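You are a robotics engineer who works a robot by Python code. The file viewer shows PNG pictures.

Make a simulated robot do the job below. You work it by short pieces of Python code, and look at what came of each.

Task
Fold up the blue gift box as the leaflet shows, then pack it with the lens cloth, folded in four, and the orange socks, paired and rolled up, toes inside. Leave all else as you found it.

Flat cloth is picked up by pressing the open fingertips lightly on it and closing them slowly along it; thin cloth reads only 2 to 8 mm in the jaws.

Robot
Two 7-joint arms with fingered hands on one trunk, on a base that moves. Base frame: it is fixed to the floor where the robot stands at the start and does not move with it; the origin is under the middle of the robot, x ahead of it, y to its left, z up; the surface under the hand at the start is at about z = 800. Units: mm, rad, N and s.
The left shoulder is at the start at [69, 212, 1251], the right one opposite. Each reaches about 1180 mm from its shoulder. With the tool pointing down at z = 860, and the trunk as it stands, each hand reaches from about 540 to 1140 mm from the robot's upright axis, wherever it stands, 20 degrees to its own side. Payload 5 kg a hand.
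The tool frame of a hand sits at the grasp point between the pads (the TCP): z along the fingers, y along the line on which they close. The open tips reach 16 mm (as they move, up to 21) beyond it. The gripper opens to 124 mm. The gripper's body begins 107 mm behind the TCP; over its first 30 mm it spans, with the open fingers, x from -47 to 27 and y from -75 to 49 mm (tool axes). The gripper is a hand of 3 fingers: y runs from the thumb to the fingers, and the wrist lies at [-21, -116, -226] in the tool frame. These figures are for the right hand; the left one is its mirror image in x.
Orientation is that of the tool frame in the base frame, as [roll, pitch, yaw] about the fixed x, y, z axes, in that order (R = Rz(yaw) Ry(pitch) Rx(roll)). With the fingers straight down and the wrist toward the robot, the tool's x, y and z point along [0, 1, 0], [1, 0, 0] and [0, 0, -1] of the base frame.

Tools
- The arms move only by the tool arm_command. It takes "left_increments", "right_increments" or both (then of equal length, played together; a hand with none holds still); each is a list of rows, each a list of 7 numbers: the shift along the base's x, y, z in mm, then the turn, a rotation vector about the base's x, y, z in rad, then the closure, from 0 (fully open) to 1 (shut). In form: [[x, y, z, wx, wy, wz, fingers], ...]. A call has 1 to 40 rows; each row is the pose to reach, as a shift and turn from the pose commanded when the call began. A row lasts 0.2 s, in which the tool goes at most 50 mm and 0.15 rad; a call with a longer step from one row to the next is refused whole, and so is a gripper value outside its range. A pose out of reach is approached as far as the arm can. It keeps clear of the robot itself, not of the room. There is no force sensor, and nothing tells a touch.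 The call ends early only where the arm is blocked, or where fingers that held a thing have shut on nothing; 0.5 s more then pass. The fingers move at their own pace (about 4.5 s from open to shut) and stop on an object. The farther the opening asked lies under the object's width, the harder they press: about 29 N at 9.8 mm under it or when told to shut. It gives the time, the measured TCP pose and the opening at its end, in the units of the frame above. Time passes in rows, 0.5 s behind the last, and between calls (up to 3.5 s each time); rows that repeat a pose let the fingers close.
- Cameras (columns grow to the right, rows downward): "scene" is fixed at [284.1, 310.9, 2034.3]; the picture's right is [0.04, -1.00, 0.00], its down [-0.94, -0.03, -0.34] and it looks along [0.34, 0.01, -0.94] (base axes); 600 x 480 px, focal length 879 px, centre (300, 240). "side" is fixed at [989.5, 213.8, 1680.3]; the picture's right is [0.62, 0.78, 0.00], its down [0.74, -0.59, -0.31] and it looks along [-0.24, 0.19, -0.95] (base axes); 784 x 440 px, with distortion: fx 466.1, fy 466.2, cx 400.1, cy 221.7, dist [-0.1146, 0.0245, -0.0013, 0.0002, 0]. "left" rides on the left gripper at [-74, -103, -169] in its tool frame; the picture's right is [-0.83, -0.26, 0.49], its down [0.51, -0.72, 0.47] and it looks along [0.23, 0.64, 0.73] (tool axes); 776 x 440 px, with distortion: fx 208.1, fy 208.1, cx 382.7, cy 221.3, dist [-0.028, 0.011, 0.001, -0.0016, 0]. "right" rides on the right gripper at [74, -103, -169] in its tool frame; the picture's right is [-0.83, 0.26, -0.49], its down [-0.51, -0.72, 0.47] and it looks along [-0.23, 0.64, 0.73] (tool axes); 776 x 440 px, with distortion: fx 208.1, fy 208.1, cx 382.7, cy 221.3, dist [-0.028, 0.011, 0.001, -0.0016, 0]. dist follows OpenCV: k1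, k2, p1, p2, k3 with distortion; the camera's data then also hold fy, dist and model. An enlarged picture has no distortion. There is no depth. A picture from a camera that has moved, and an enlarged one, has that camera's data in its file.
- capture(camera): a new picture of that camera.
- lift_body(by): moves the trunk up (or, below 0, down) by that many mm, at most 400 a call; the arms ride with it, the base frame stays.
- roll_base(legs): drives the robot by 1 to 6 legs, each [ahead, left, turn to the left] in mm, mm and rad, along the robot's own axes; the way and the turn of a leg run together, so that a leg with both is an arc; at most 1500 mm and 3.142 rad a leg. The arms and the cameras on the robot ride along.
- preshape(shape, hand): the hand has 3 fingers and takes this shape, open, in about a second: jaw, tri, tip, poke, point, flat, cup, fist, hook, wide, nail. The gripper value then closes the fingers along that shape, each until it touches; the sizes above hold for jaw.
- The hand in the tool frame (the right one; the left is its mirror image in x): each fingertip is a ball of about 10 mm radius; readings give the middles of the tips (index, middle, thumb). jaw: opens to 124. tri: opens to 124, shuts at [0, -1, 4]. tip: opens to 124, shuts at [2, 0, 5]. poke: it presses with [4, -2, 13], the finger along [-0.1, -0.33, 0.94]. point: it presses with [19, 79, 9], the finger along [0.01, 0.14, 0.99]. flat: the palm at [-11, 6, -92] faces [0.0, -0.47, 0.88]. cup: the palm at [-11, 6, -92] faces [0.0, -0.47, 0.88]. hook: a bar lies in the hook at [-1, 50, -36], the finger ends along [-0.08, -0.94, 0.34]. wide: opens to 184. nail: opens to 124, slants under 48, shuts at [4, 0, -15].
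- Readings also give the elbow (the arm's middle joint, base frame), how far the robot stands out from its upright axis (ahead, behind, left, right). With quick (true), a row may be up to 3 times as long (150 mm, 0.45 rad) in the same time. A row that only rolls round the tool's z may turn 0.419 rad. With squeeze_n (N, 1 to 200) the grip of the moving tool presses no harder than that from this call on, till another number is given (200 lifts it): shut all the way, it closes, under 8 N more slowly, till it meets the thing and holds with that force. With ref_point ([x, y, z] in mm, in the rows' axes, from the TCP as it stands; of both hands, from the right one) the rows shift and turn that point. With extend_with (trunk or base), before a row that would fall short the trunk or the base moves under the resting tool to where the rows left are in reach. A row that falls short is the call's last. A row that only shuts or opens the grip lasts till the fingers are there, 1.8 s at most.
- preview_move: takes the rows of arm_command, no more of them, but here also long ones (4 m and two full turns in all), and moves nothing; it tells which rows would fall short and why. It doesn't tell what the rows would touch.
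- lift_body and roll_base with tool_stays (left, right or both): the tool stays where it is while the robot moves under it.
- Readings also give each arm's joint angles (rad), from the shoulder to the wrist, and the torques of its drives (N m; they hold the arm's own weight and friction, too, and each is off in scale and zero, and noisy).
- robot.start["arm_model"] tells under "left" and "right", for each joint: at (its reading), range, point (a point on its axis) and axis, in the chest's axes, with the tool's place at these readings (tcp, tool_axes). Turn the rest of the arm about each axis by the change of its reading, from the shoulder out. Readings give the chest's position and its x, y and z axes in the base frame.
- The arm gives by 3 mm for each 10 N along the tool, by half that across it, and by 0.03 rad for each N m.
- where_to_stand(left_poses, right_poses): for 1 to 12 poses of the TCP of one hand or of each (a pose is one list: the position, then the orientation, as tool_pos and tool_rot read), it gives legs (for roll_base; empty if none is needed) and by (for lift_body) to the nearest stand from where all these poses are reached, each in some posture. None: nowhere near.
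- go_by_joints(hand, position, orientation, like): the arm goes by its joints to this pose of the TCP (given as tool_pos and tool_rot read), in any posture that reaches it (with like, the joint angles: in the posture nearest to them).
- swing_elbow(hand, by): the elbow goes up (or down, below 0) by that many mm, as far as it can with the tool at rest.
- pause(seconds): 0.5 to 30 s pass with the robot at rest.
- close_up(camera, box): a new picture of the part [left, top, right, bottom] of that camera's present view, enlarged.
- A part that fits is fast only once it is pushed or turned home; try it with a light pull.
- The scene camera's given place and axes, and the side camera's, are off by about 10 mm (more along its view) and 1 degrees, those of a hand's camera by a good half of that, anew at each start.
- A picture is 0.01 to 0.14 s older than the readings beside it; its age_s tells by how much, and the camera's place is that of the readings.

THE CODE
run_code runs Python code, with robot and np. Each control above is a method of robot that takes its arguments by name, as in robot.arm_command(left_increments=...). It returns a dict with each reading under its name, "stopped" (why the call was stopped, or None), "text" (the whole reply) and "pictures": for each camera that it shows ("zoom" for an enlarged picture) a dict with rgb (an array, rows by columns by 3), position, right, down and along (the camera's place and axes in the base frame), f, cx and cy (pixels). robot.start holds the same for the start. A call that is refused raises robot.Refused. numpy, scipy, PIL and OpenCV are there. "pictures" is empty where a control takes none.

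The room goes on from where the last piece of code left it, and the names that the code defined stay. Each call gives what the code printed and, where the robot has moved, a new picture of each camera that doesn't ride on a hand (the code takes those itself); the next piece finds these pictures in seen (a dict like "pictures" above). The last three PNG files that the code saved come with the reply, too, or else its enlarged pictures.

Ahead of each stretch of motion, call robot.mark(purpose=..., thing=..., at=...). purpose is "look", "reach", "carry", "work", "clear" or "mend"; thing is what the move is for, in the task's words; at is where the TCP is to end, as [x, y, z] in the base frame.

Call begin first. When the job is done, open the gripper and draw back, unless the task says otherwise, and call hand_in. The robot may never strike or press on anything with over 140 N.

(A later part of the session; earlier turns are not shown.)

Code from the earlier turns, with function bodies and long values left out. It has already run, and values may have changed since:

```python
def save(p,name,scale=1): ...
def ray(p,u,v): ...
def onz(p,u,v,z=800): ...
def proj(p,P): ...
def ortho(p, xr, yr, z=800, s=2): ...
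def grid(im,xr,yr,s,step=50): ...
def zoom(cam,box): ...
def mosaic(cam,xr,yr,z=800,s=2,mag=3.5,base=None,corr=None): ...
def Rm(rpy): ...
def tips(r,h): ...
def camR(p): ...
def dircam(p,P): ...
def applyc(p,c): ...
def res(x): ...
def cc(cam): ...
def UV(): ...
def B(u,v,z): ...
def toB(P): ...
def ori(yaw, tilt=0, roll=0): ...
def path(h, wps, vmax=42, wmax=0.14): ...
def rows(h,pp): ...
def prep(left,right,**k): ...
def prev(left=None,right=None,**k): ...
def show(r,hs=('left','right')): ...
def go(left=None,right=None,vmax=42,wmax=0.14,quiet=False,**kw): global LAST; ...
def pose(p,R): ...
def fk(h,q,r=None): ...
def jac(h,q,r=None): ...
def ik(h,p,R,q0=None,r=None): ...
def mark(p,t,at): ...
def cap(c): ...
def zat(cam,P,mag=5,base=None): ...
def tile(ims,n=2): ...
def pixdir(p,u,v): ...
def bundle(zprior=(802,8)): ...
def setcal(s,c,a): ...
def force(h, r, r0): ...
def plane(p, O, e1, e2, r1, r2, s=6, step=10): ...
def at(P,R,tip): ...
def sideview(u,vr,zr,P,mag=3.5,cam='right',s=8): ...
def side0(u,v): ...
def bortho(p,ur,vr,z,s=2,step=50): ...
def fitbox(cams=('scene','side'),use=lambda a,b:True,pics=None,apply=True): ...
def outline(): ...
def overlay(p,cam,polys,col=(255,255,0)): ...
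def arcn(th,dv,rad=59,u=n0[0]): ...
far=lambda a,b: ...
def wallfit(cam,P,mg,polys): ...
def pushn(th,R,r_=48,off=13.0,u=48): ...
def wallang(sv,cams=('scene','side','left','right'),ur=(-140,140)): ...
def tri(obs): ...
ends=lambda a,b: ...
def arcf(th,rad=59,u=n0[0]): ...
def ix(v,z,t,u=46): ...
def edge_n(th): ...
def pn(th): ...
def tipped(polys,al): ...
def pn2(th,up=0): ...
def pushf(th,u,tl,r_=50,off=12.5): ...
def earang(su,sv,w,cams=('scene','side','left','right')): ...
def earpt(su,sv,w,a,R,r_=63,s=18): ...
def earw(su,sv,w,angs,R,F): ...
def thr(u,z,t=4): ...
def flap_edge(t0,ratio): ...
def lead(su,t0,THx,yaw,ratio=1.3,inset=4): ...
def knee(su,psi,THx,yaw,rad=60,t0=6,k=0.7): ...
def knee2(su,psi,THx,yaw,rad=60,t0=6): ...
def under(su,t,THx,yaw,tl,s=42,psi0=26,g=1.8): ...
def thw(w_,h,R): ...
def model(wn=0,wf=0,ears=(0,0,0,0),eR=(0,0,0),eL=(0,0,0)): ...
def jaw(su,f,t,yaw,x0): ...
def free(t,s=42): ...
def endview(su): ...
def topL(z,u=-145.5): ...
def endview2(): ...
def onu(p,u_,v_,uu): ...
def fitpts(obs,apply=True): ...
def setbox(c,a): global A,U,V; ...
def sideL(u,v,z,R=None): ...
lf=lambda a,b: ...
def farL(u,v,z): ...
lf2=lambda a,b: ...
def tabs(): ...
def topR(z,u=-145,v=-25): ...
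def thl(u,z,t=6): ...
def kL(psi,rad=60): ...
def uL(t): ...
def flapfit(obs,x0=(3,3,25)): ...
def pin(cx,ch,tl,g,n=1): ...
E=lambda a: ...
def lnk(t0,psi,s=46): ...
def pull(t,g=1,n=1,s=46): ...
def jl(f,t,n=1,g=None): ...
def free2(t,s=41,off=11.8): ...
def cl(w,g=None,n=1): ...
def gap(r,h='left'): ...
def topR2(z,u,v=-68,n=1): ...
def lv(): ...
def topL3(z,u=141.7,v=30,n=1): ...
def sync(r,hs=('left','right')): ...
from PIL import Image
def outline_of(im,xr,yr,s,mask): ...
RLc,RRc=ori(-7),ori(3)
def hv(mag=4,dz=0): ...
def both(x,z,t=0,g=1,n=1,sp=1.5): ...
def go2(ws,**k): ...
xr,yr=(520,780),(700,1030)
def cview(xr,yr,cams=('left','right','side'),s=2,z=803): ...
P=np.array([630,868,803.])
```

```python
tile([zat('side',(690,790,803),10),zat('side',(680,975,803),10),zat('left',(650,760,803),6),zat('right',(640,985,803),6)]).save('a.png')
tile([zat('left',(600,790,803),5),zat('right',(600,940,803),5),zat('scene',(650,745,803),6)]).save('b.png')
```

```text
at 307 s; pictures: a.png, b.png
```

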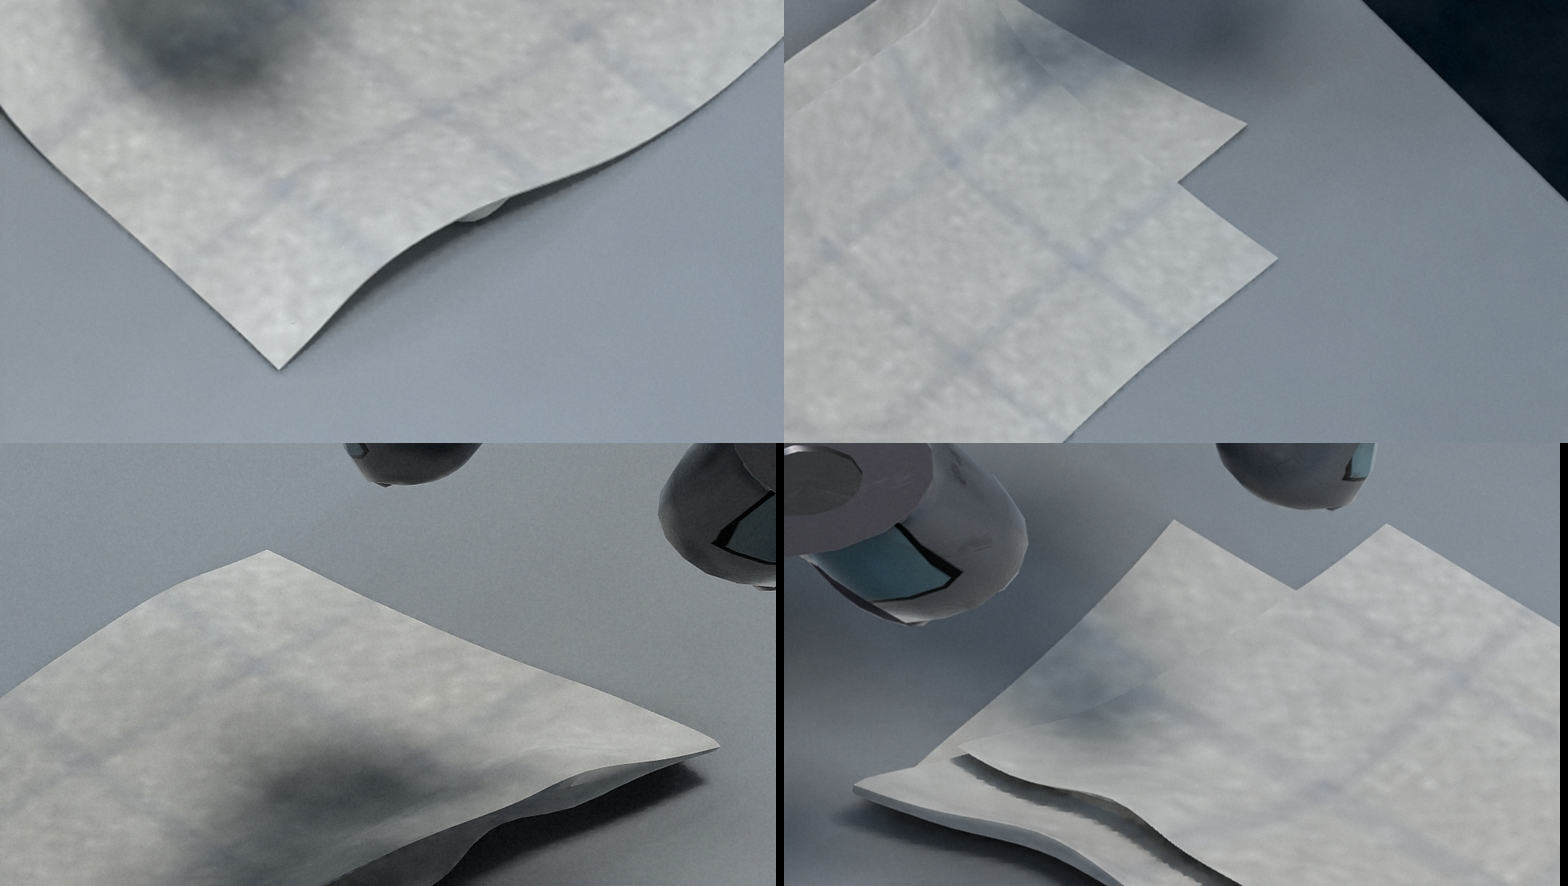

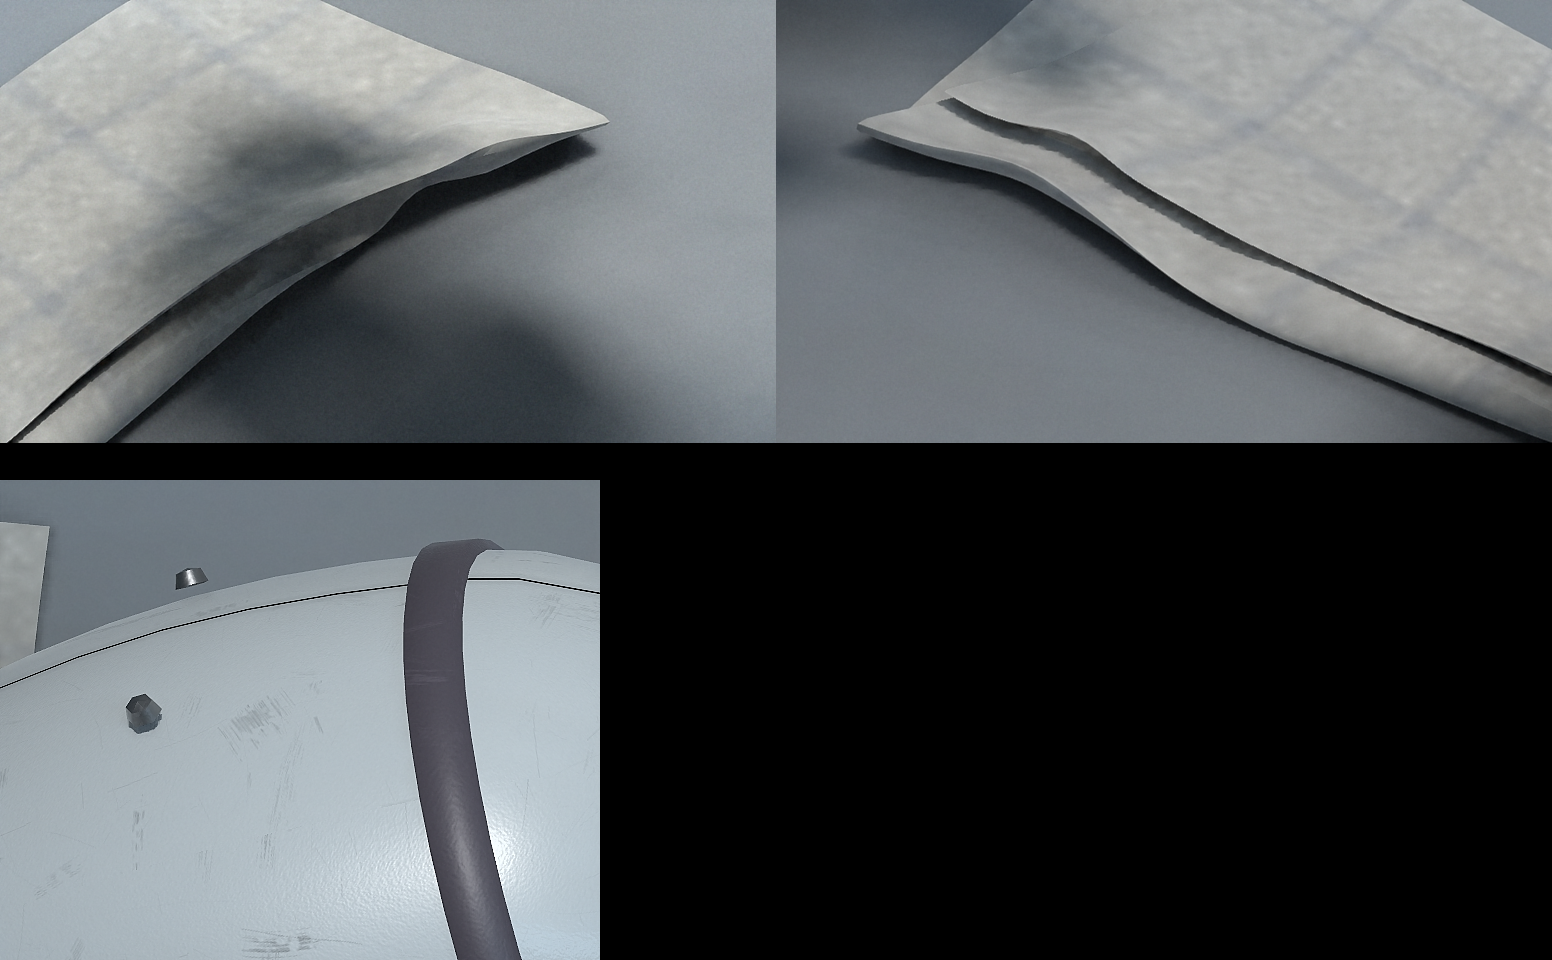

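```python
PL,PR=np.array([694,977.]),np.array([698,757.])
mark('mend','lens cloth: take it by two corners to re-lay the fold',[*PL,813])
r=go(left=[([665,974,880],RLc,.81,2),([*PL,840],RLc,.82,2),([*PL,822],RLc,.82,1),([*PL,813],RLc,.82,2),(None,None,1,7),(None,None,1,1)],
     right=[([665,760,880],RRc,.81,2),([*PR,840],RRc,.82,2),([*PR,821],RRc,.82,1),([*PR,811.5],RRc,.82,2),(None,None,1,7),(None,None,1,1)])
hv().save('a.png')
```

```text
t 311.3
left [695.4, 975.6, 817.0] err [ 1.4 -1.4  4. ] [-0.002 -0.003 -0.001] w 4.9 tips [[-8.5, 9.2, 4.2], [14.8, 9.0, 2.9], [-0.8, -3.6, 0.3]] 
   q [-0.616, 2.026, 0.436, 1.904, 0.71, -0.421, 1.258] tau [23.4, 11.87, 9.3, -1.26, -1.08, 0.18, -0.09]
right [698.5, 756.3, 813.0] err [ 0.5 -0.7  1.5] [ 0.005 -0.001 -0.   ] w 4.3 tips [[7.9, 7.4, 3.8], [-16.5, 7.0, 1.9], [-1.5, -2.3, 0.2]] 
   q [1.756, 0.18, -1.719, 1.695, 0.62, -1.408, 1.621] tau [39.05, -3.67, 15.57, 3.7, -0.77, -0.3, -0.09]
at 311 s; pictures: scene, side, a.png
```

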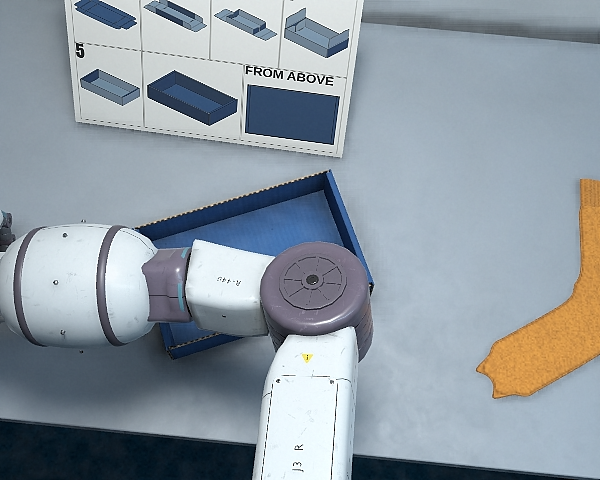

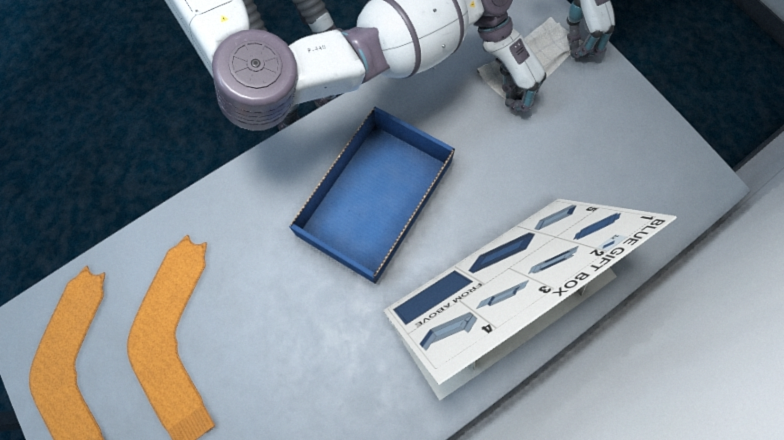

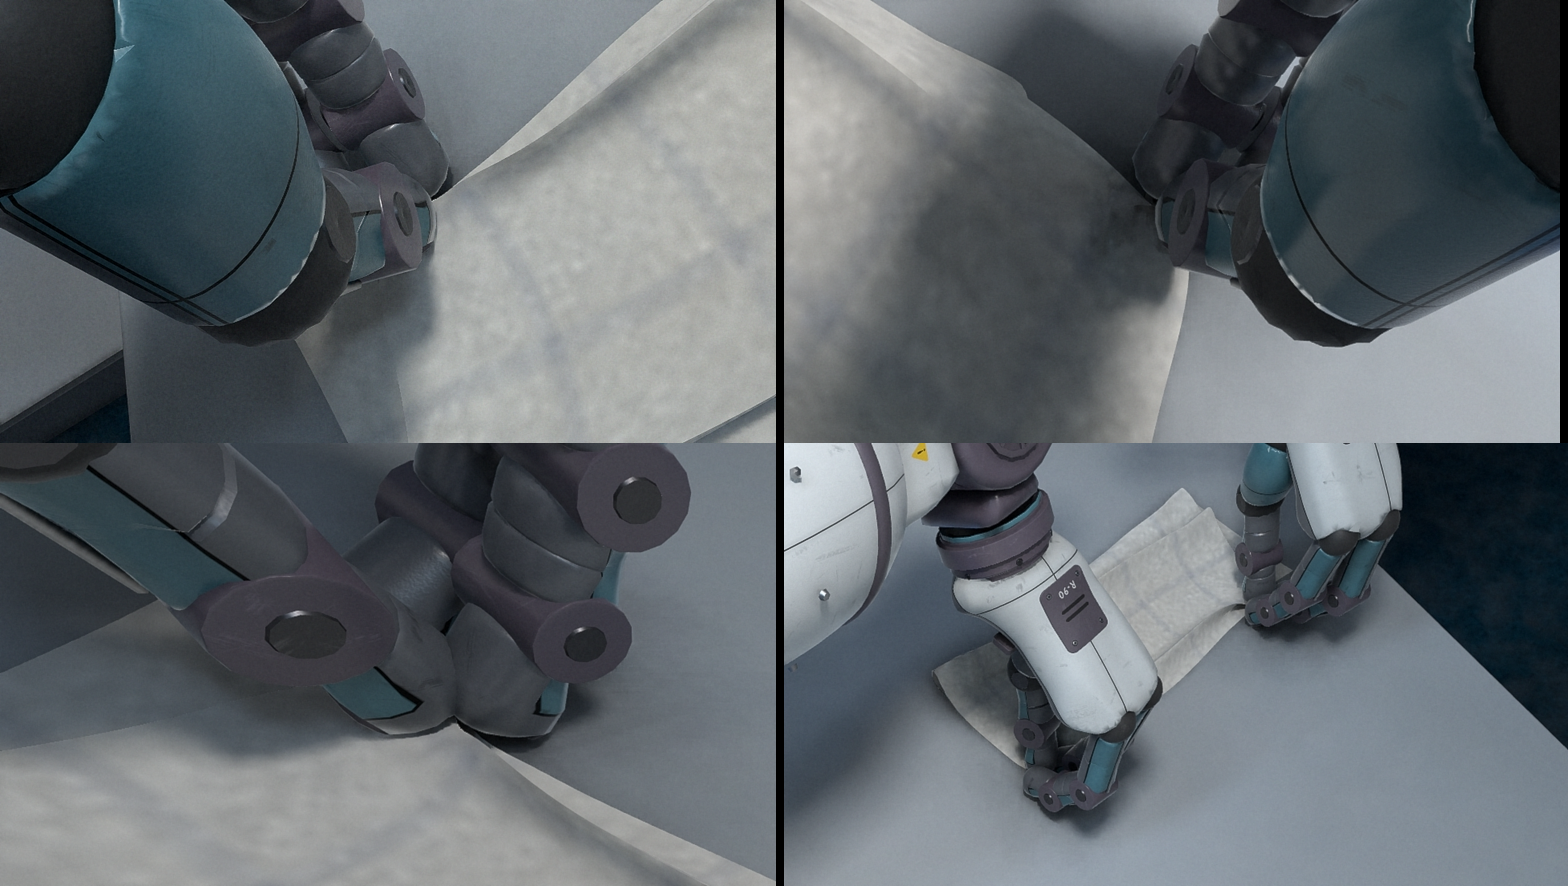

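```python
def both(x,z,t=0,g=1,n=1,sp=1.5,dy=0):
    return ([x-2,977+sp+dy,z+1.5],ori(-7,t),g,n),([x+2,757-sp+dy,z],ori(3,t),g,n)
r=go2([(696,824,0,1,2),(690,850,0,1,1),(680,880,0,1,2)])
P=np.array([660,868,840.]); tile([zat('left',P,1.8),zat('right',P,1.8),zat('side',P,3.5)]).save('a.png'); print(r['left_elbow'])
```

```text
t 313.1
left [678.6, 977.3, 880.8] err [ 0.6 -1.2 -0.7] [0.    0.002 0.   ] w 4.6 tips [[-8.3, 9.1, 4.2], [14.8, 9.0, 2.9], [0.0, -2.9, 0.1]] 
   q [-0.354, 2.012, 0.272, 1.998, 0.883, -0.452, 1.122] tau [26.66, 19.52, 12.54, -4.04, -1.45, 0.8, 0.08]
right [683.1, 754.3, 880.3] err [ 1.1 -1.2  0.3] [ 0.003 -0.001 -0.001] w 1.7 tips [[9.1, 8.9, 4.6], [-16.1, 9.4, 4.6], [0.5, -8.8, 1.5]] 
   q [1.829, 0.197, -1.67, 1.792, 0.7, -1.496, 1.627] tau [40.47, -4.15, 18.22, 2.97, -1.02, 0.04, -0.03]
[262.1, 1194.9, 1373.2]
at 313 s; pictures: scene, side, a.png
```

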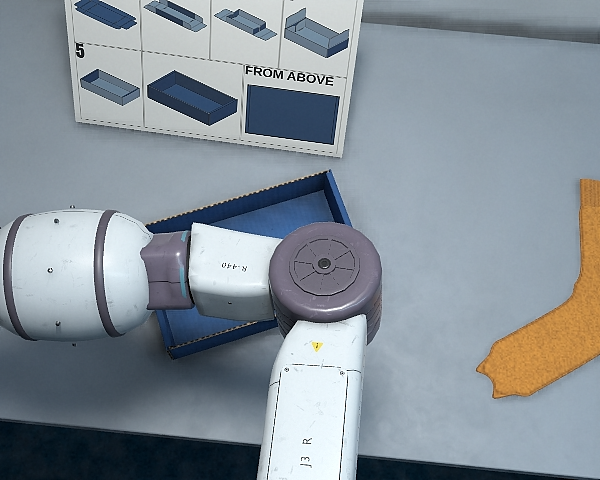

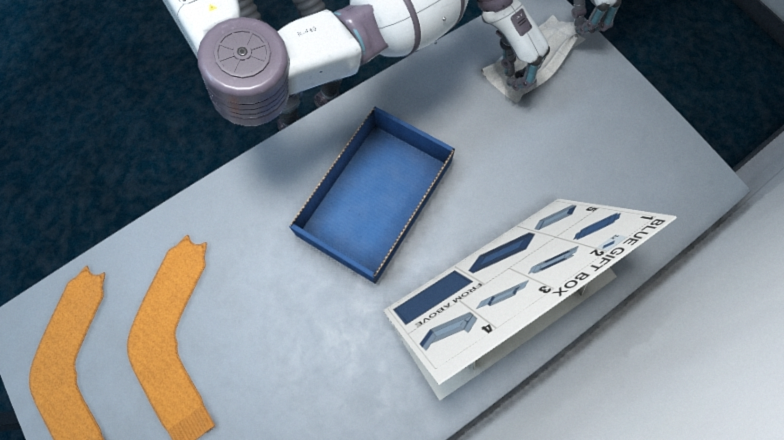

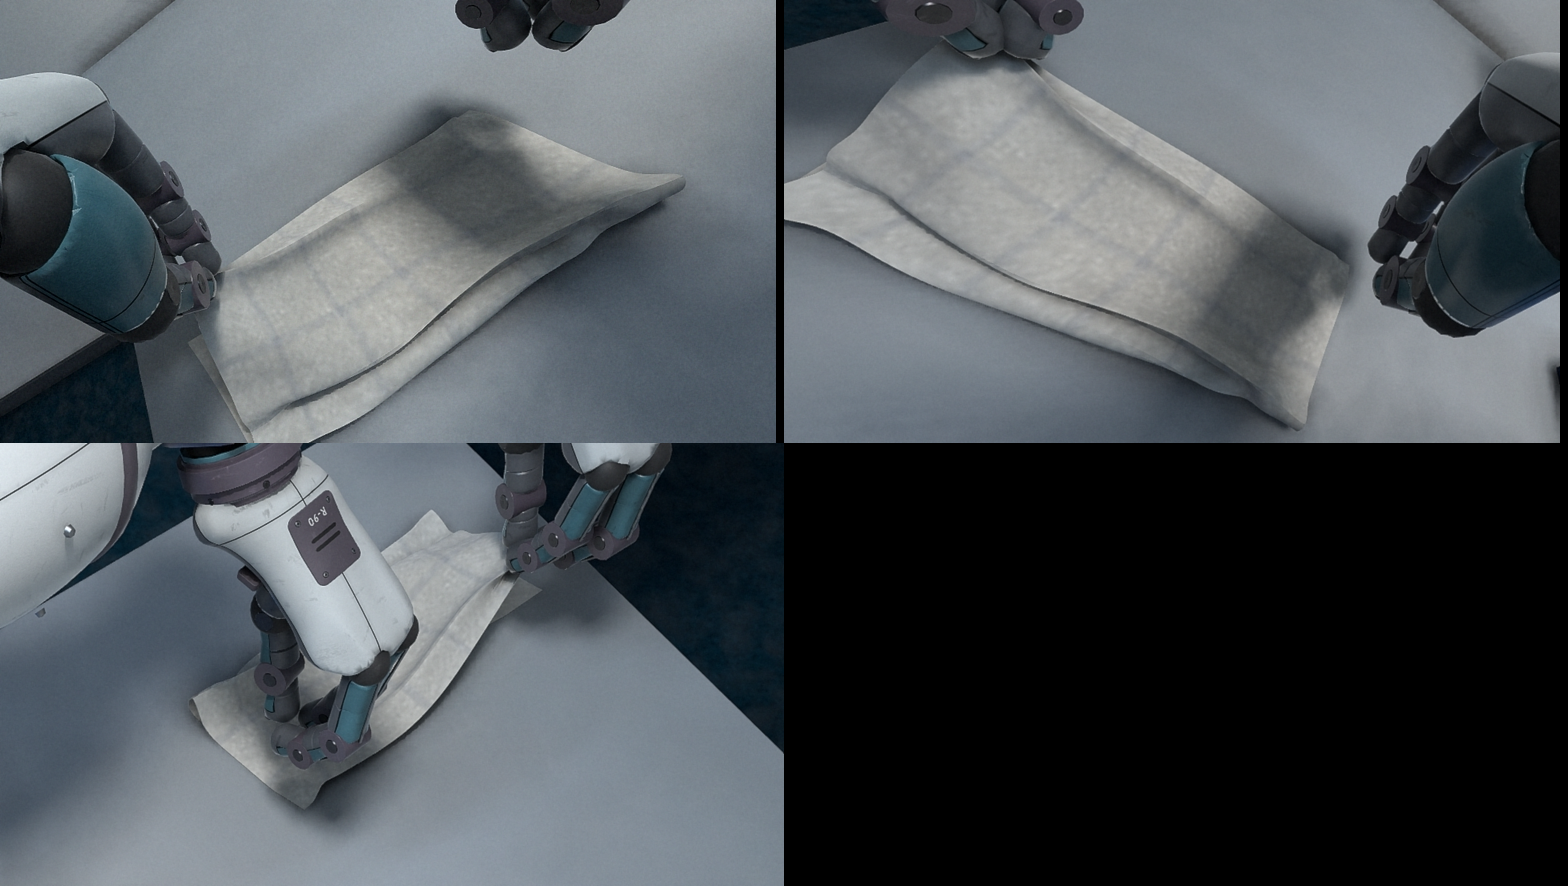

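```python
cview((560,760),(700,900),('left','right','side'),2.6)
tile([zat('right',(680,770,803),4),zat('left',(680,770,803),6),zat('side',(680,770,803),10),zat('scene',(670,760,803),6)]).save('b.png')
```

```text
at 313 s; pictures: a.png, b.png
```

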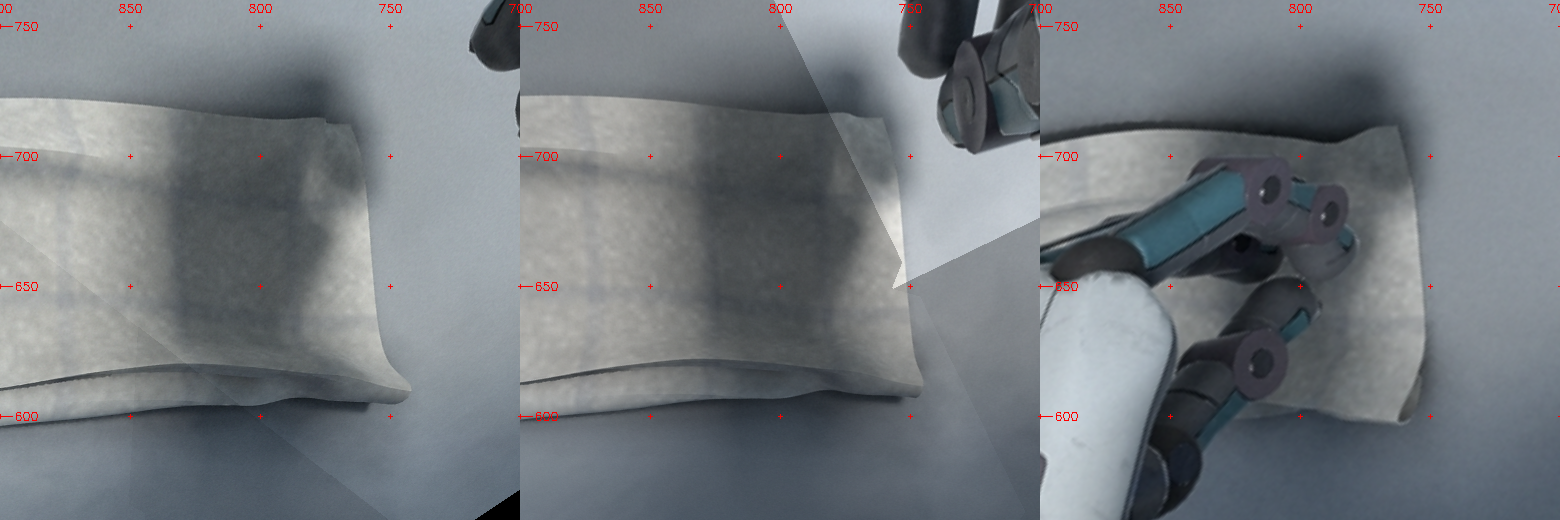

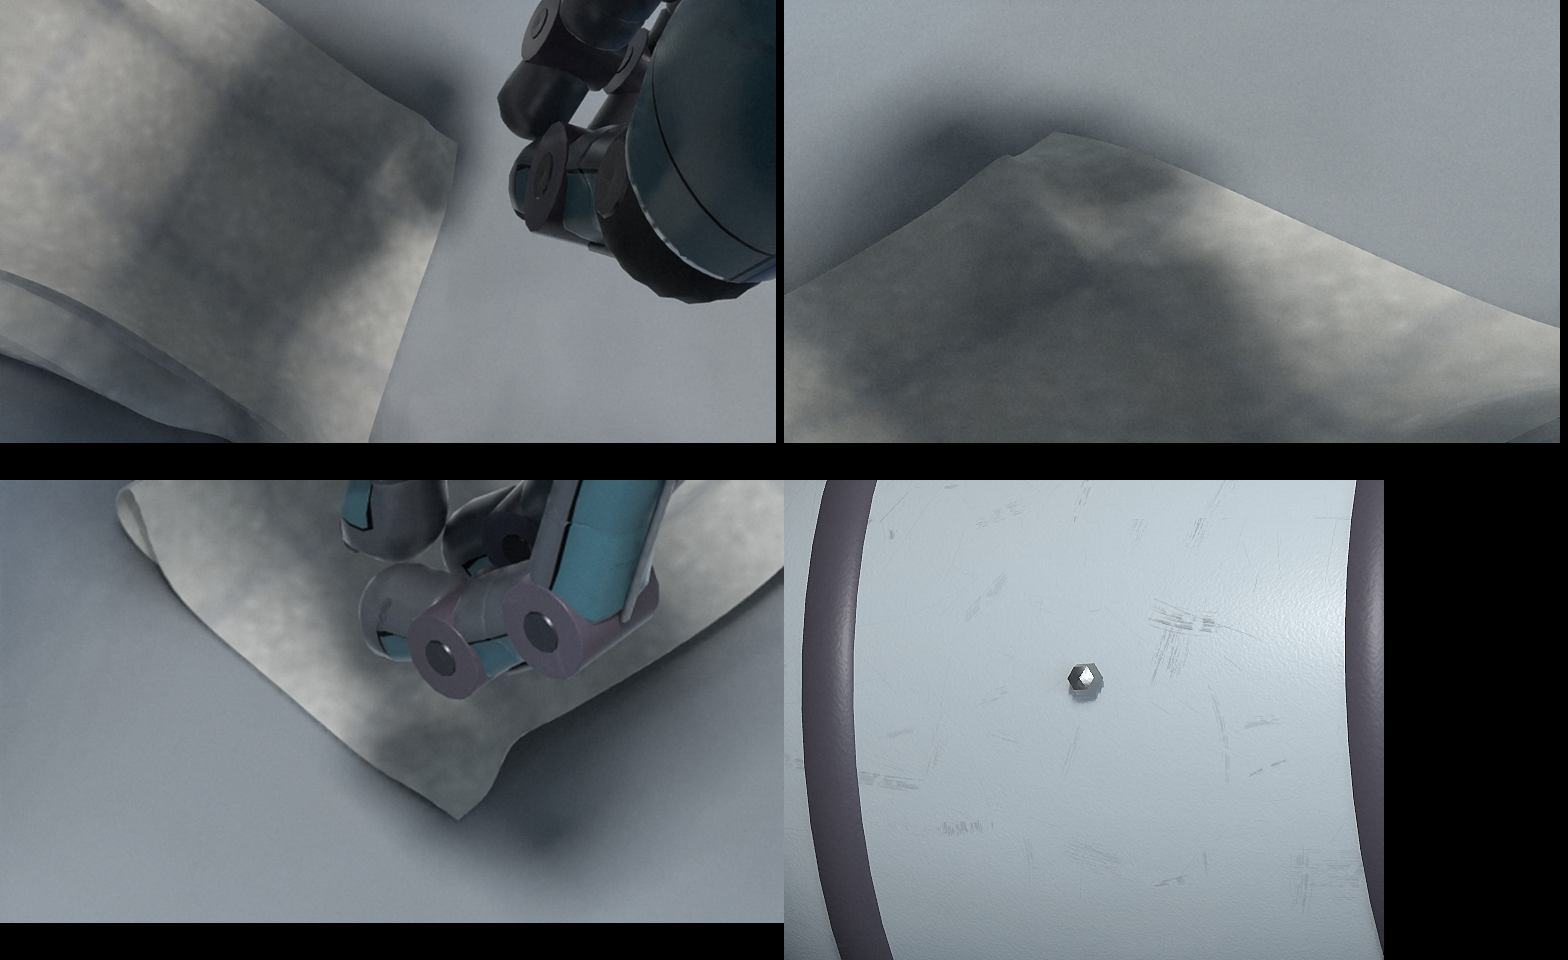

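```python
PR=np.array([695,774.])
mark('mend','lens cloth: right corner',[*PR,810])
r=go(right=[([692,770,862],RRc,.86,3),([*PR,835],RRc,.79,2),([*PR,820],RRc,.79,1),([*PR,809.5],RRc,.79,2),(None,None,1,9),(None,None,1,1)])
hv().save('a.png')
r=go(right=[([695,773,822],RRc,1,2),([692,769,850],RRc,1,2),([685,765,879],RRc,1,2)])
P=np.array([660,868,840.]); tile([zat('left',P,1.8),zat('right',P,1.8),zat('side',P,3.5)]).save('b.png')
```

```text
t 317.8
right [697.1, 772.1, 813.4] err [ 2.1 -1.9  3.9] [ 0.005 -0.006 -0.001] w 5.2 tips [[9.4, 10.3, 3.9], [-16.0, 8.0, 2.2], [-1.7, -5.1, 0.7]] 
   q [1.758, 0.147, -1.721, 1.672, 0.621, -1.414, 1.632] tau [36.14, -4.47, 14.11, 4.02, -0.14, -0.06, -0.1]
t 319.6
right [685.5, 764.1, 879.5] err [ 0.5 -0.9  0.5] [ 0.005 -0.001 -0.002] w 3.8 tips [[9.6, 8.5, 3.7], [-16.2, 7.2, 2.1], [-1.7, -5.1, 0.7]] 
   q [1.824, 0.176, -1.667, 1.766, 0.698, -1.492, 1.623] tau [41.0, -4.11, 17.42, 2.99, -1.03, -0.08, -0.03]
at 320 s; pictures: scene, side, a.png, b.png
```

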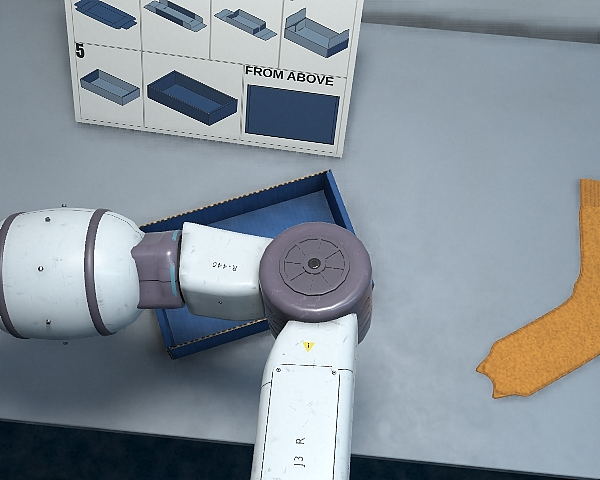

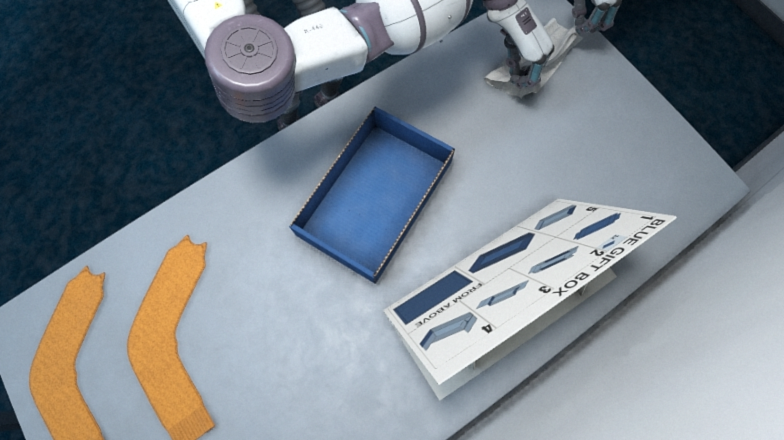

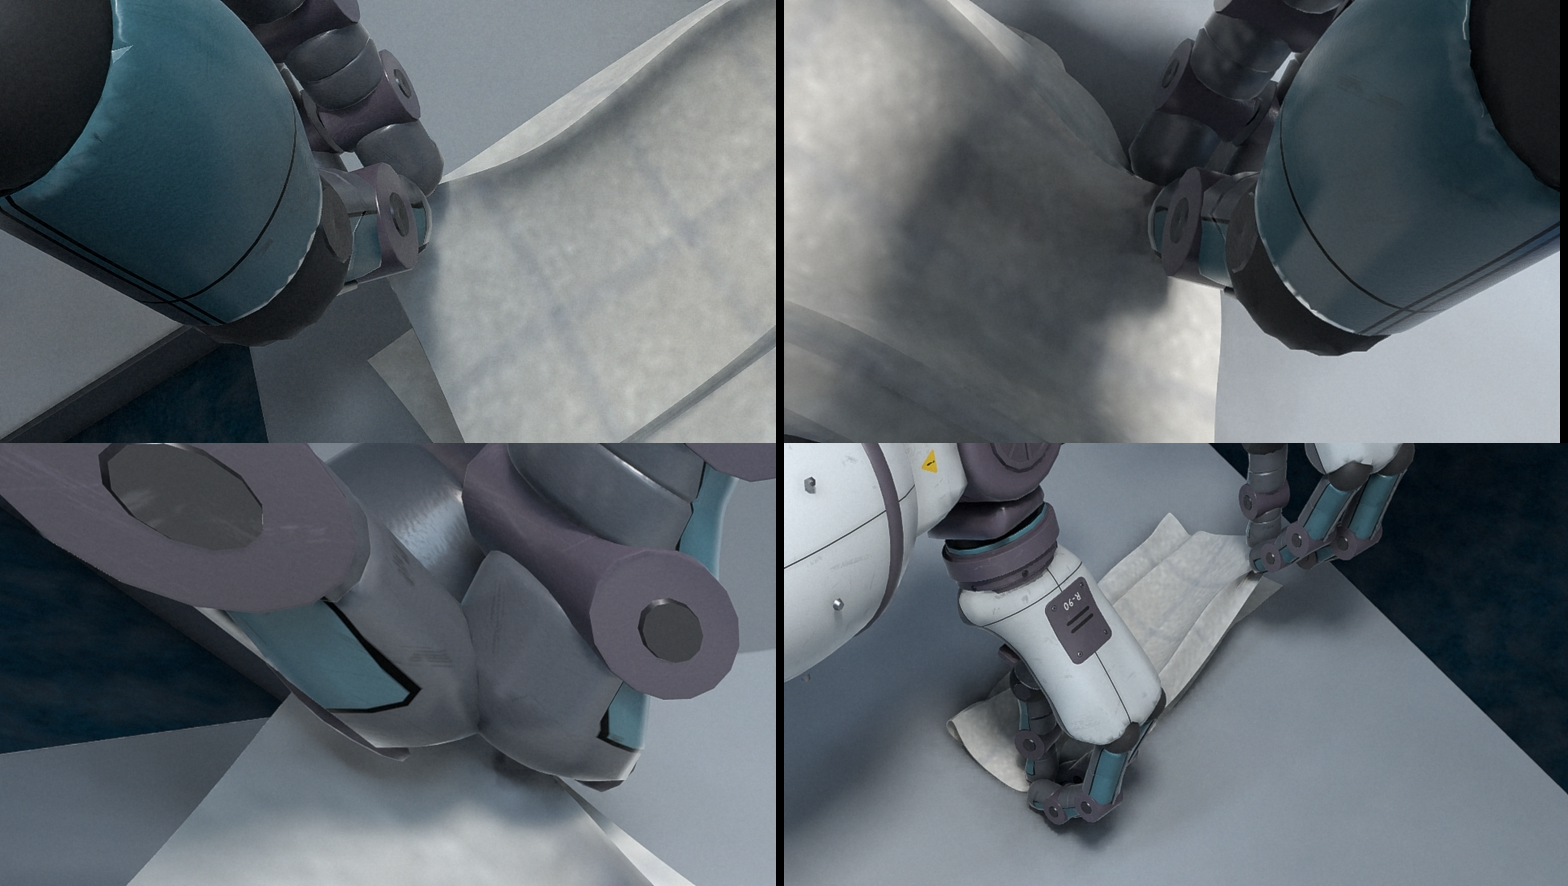

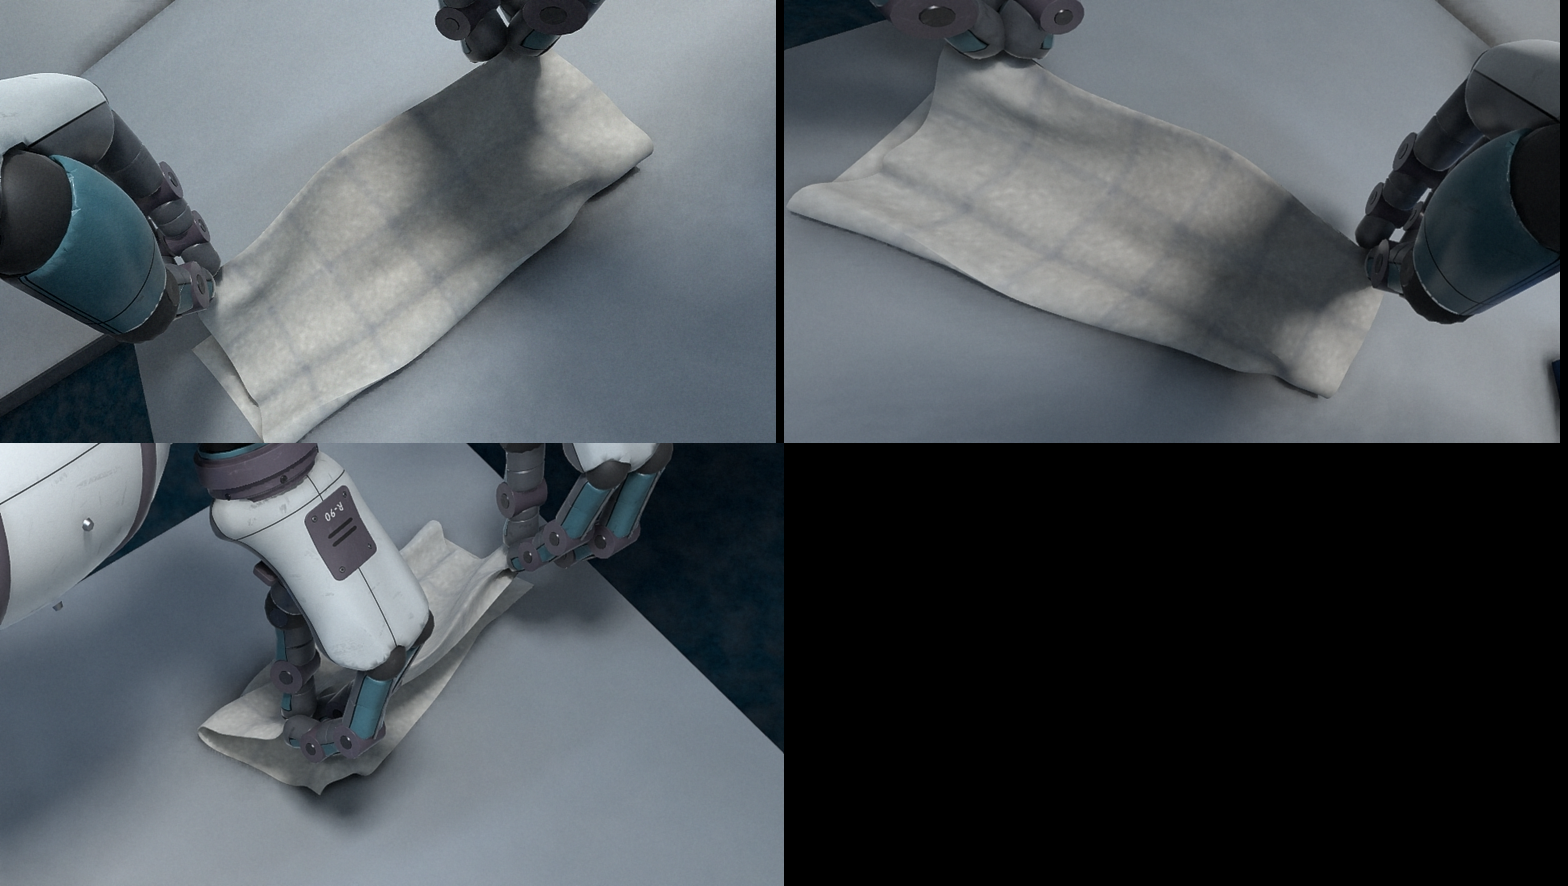

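```python
cview((540,780),(700,1040),('side',),3,802)
tile([zat('side',(690,780,803),9),zat('side',(680,985,803),9)]).save('b.png')
```

```text
at 322 s; pictures: a.png, b.png
```

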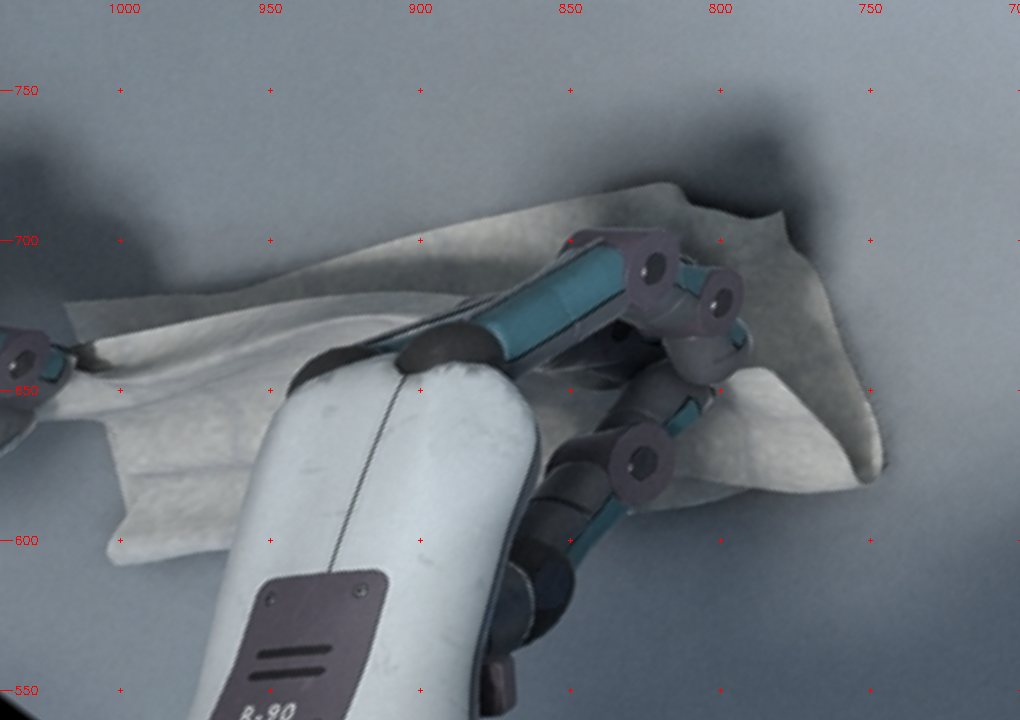

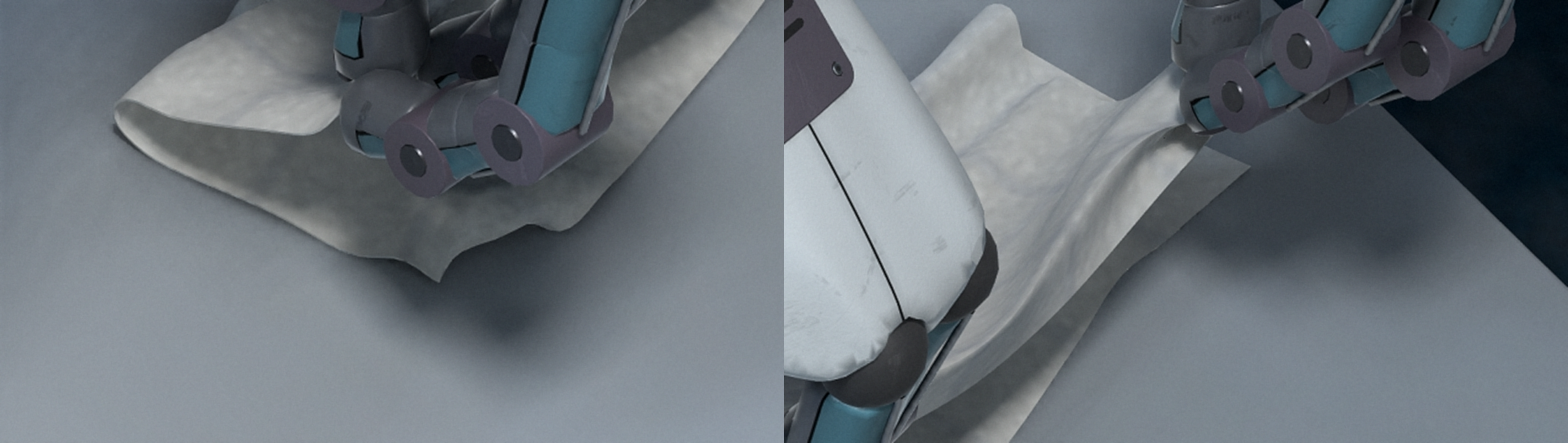

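```python
def both(x,z,t=0,g=1,n=1,sp=0,dy=0):
    return ([x-2.5,977+sp+dy,z+1.5],ori(-7,t),g,n),([x+2.5,764-sp+dy,z],ori(3,t),g,n)
mark('mend','lens cloth: let it hang and lay it again',[715,977,1060])
r=go2([(672,920,0,1,2),(672,970,0,1,2),(685,1020,0,1,2),(705,1052,0,1,2),(715,1060,0,1,2)])
P=np.array([715,868,930.]); tile([zat('left',P,1.2),zat('right',P,1.2),zat('side',P,2.5)]).save('a.png')
```

```text
t 323.9
left [713.4, 975.8, 1061.4] err [ 0.9 -1.2 -0.1] [-0.001  0.005  0.   ] w 4.6 tips [[-8.3, 9.1, 4.2], [14.8, 9.0, 2.9], [0.0, -2.9, 0.1]] 
   q [0.026, 2.203, 0.126, 1.96, 1.588, -0.464, 0.649] tau [25.89, 24.46, 12.51, -8.22, -1.18, 1.28, 0.08]
right [718.2, 762.4, 1061.3] err [ 0.7 -1.6  1.3] [ 0.004 -0.    -0.003] w 3.8 tips [[9.6, 8.5, 3.7], [-16.2, 7.2, 2.1], [-1.7, -5.1, 0.7]] 
   q [2.014, 0.178, -1.482, 1.74, 0.929, -1.606, 1.477] tau [41.88, -1.44, 18.68, 0.78, -1.18, 0.24, 0.08]
at 324 s; pictures: scene, side, a.png
```

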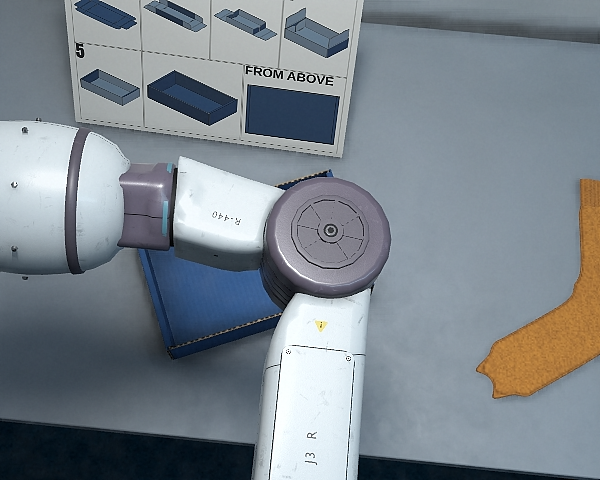

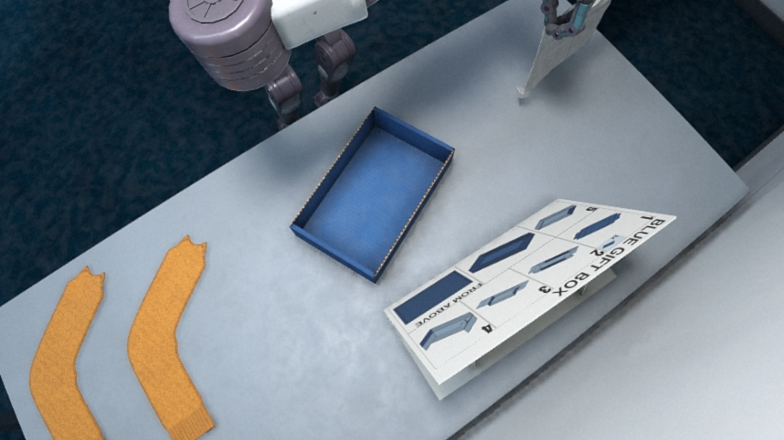

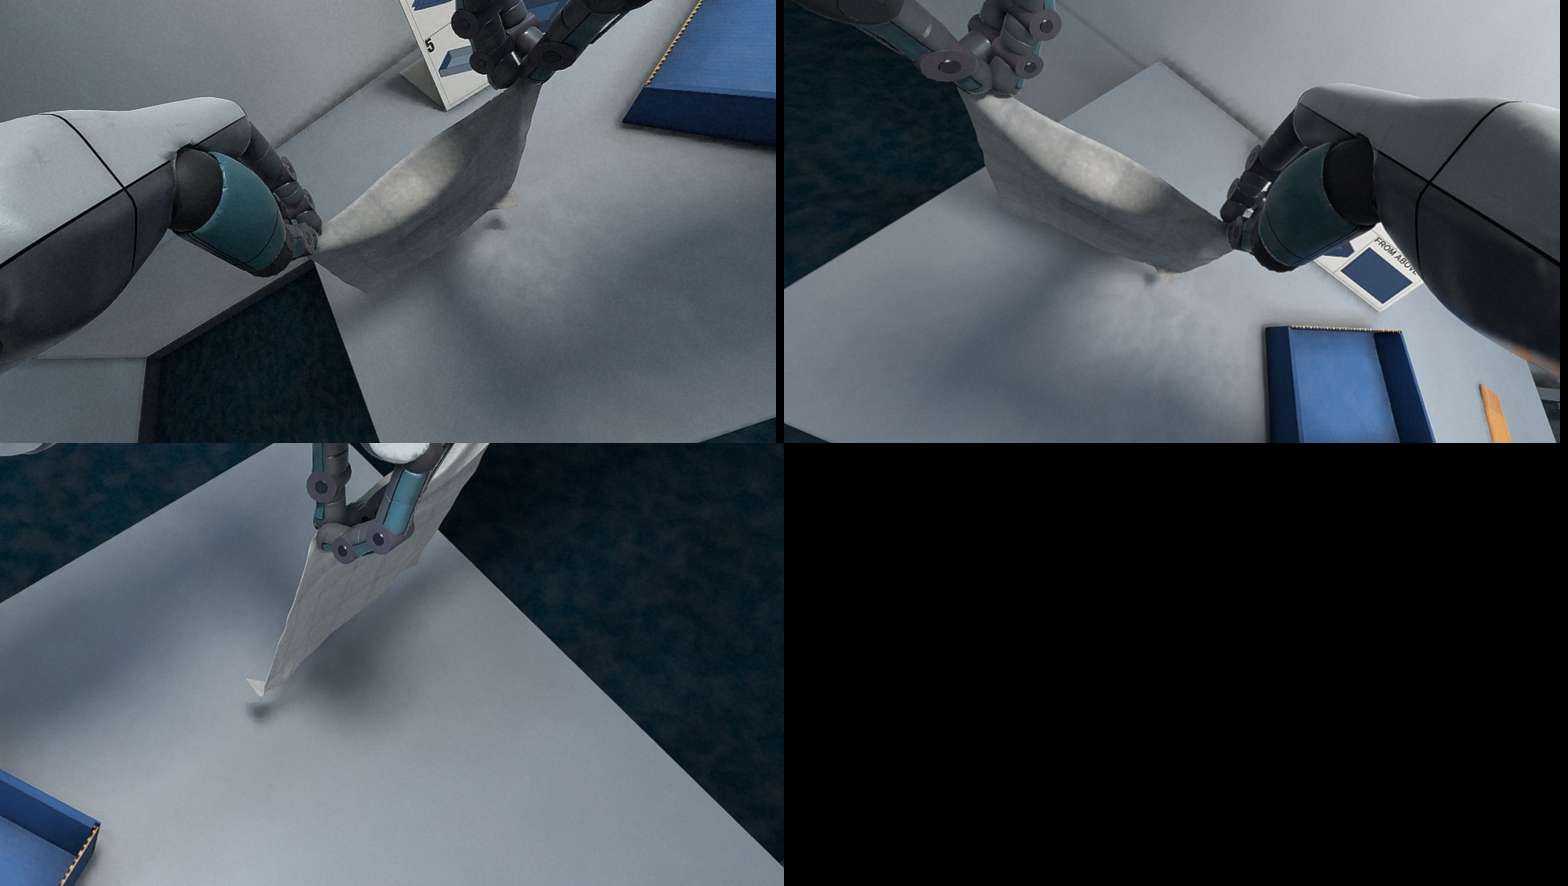

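```python
mark('work','lens cloth: fold it in half',[700,977,816])
r=go2([(716,1046),(704,1036),(688,1023),(668,1005),(648,986),(628,967),(608,948),(592,933),(585,925)])
cview((540,780),(700,1040),('side',),3,801)
P=np.array([640,868,830.]); tile([zat('left',P,1.3),zat('right',P,1.3)]).save('b.png')
```

```text
t 326.8
left [582.4, 976.1, 926.7] err [-0.1 -0.9  0.2] [0.    0.002 0.   ] w 4.6 tips [[-8.3, 9.1, 4.2], [14.8, 9.0, 2.9], [0.0, -2.9, 0.1]] 
   q [0.197, 1.881, -0.178, 2.238, 0.902, -0.564, 1.028] tau [17.66, 30.38, 13.15, -1.64, -1.39, 0.8, 0.02]
right [587.8, 763.2, 925.3] err [ 0.3 -0.8  0.3] [-0.001  0.004 -0.002] w 3.8 tips [[9.6, 8.5, 3.7], [-16.2, 7.2, 2.1], [-1.7, -5.1, 0.7]] 
   q [1.855, 0.164, -1.644, 1.993, 0.747, -1.688, 1.763] tau [38.29, -3.59, 17.55, 2.99, -1.11, -0.27, 0.06]
at 328 s; pictures: scene, side, a.png, b.png
```

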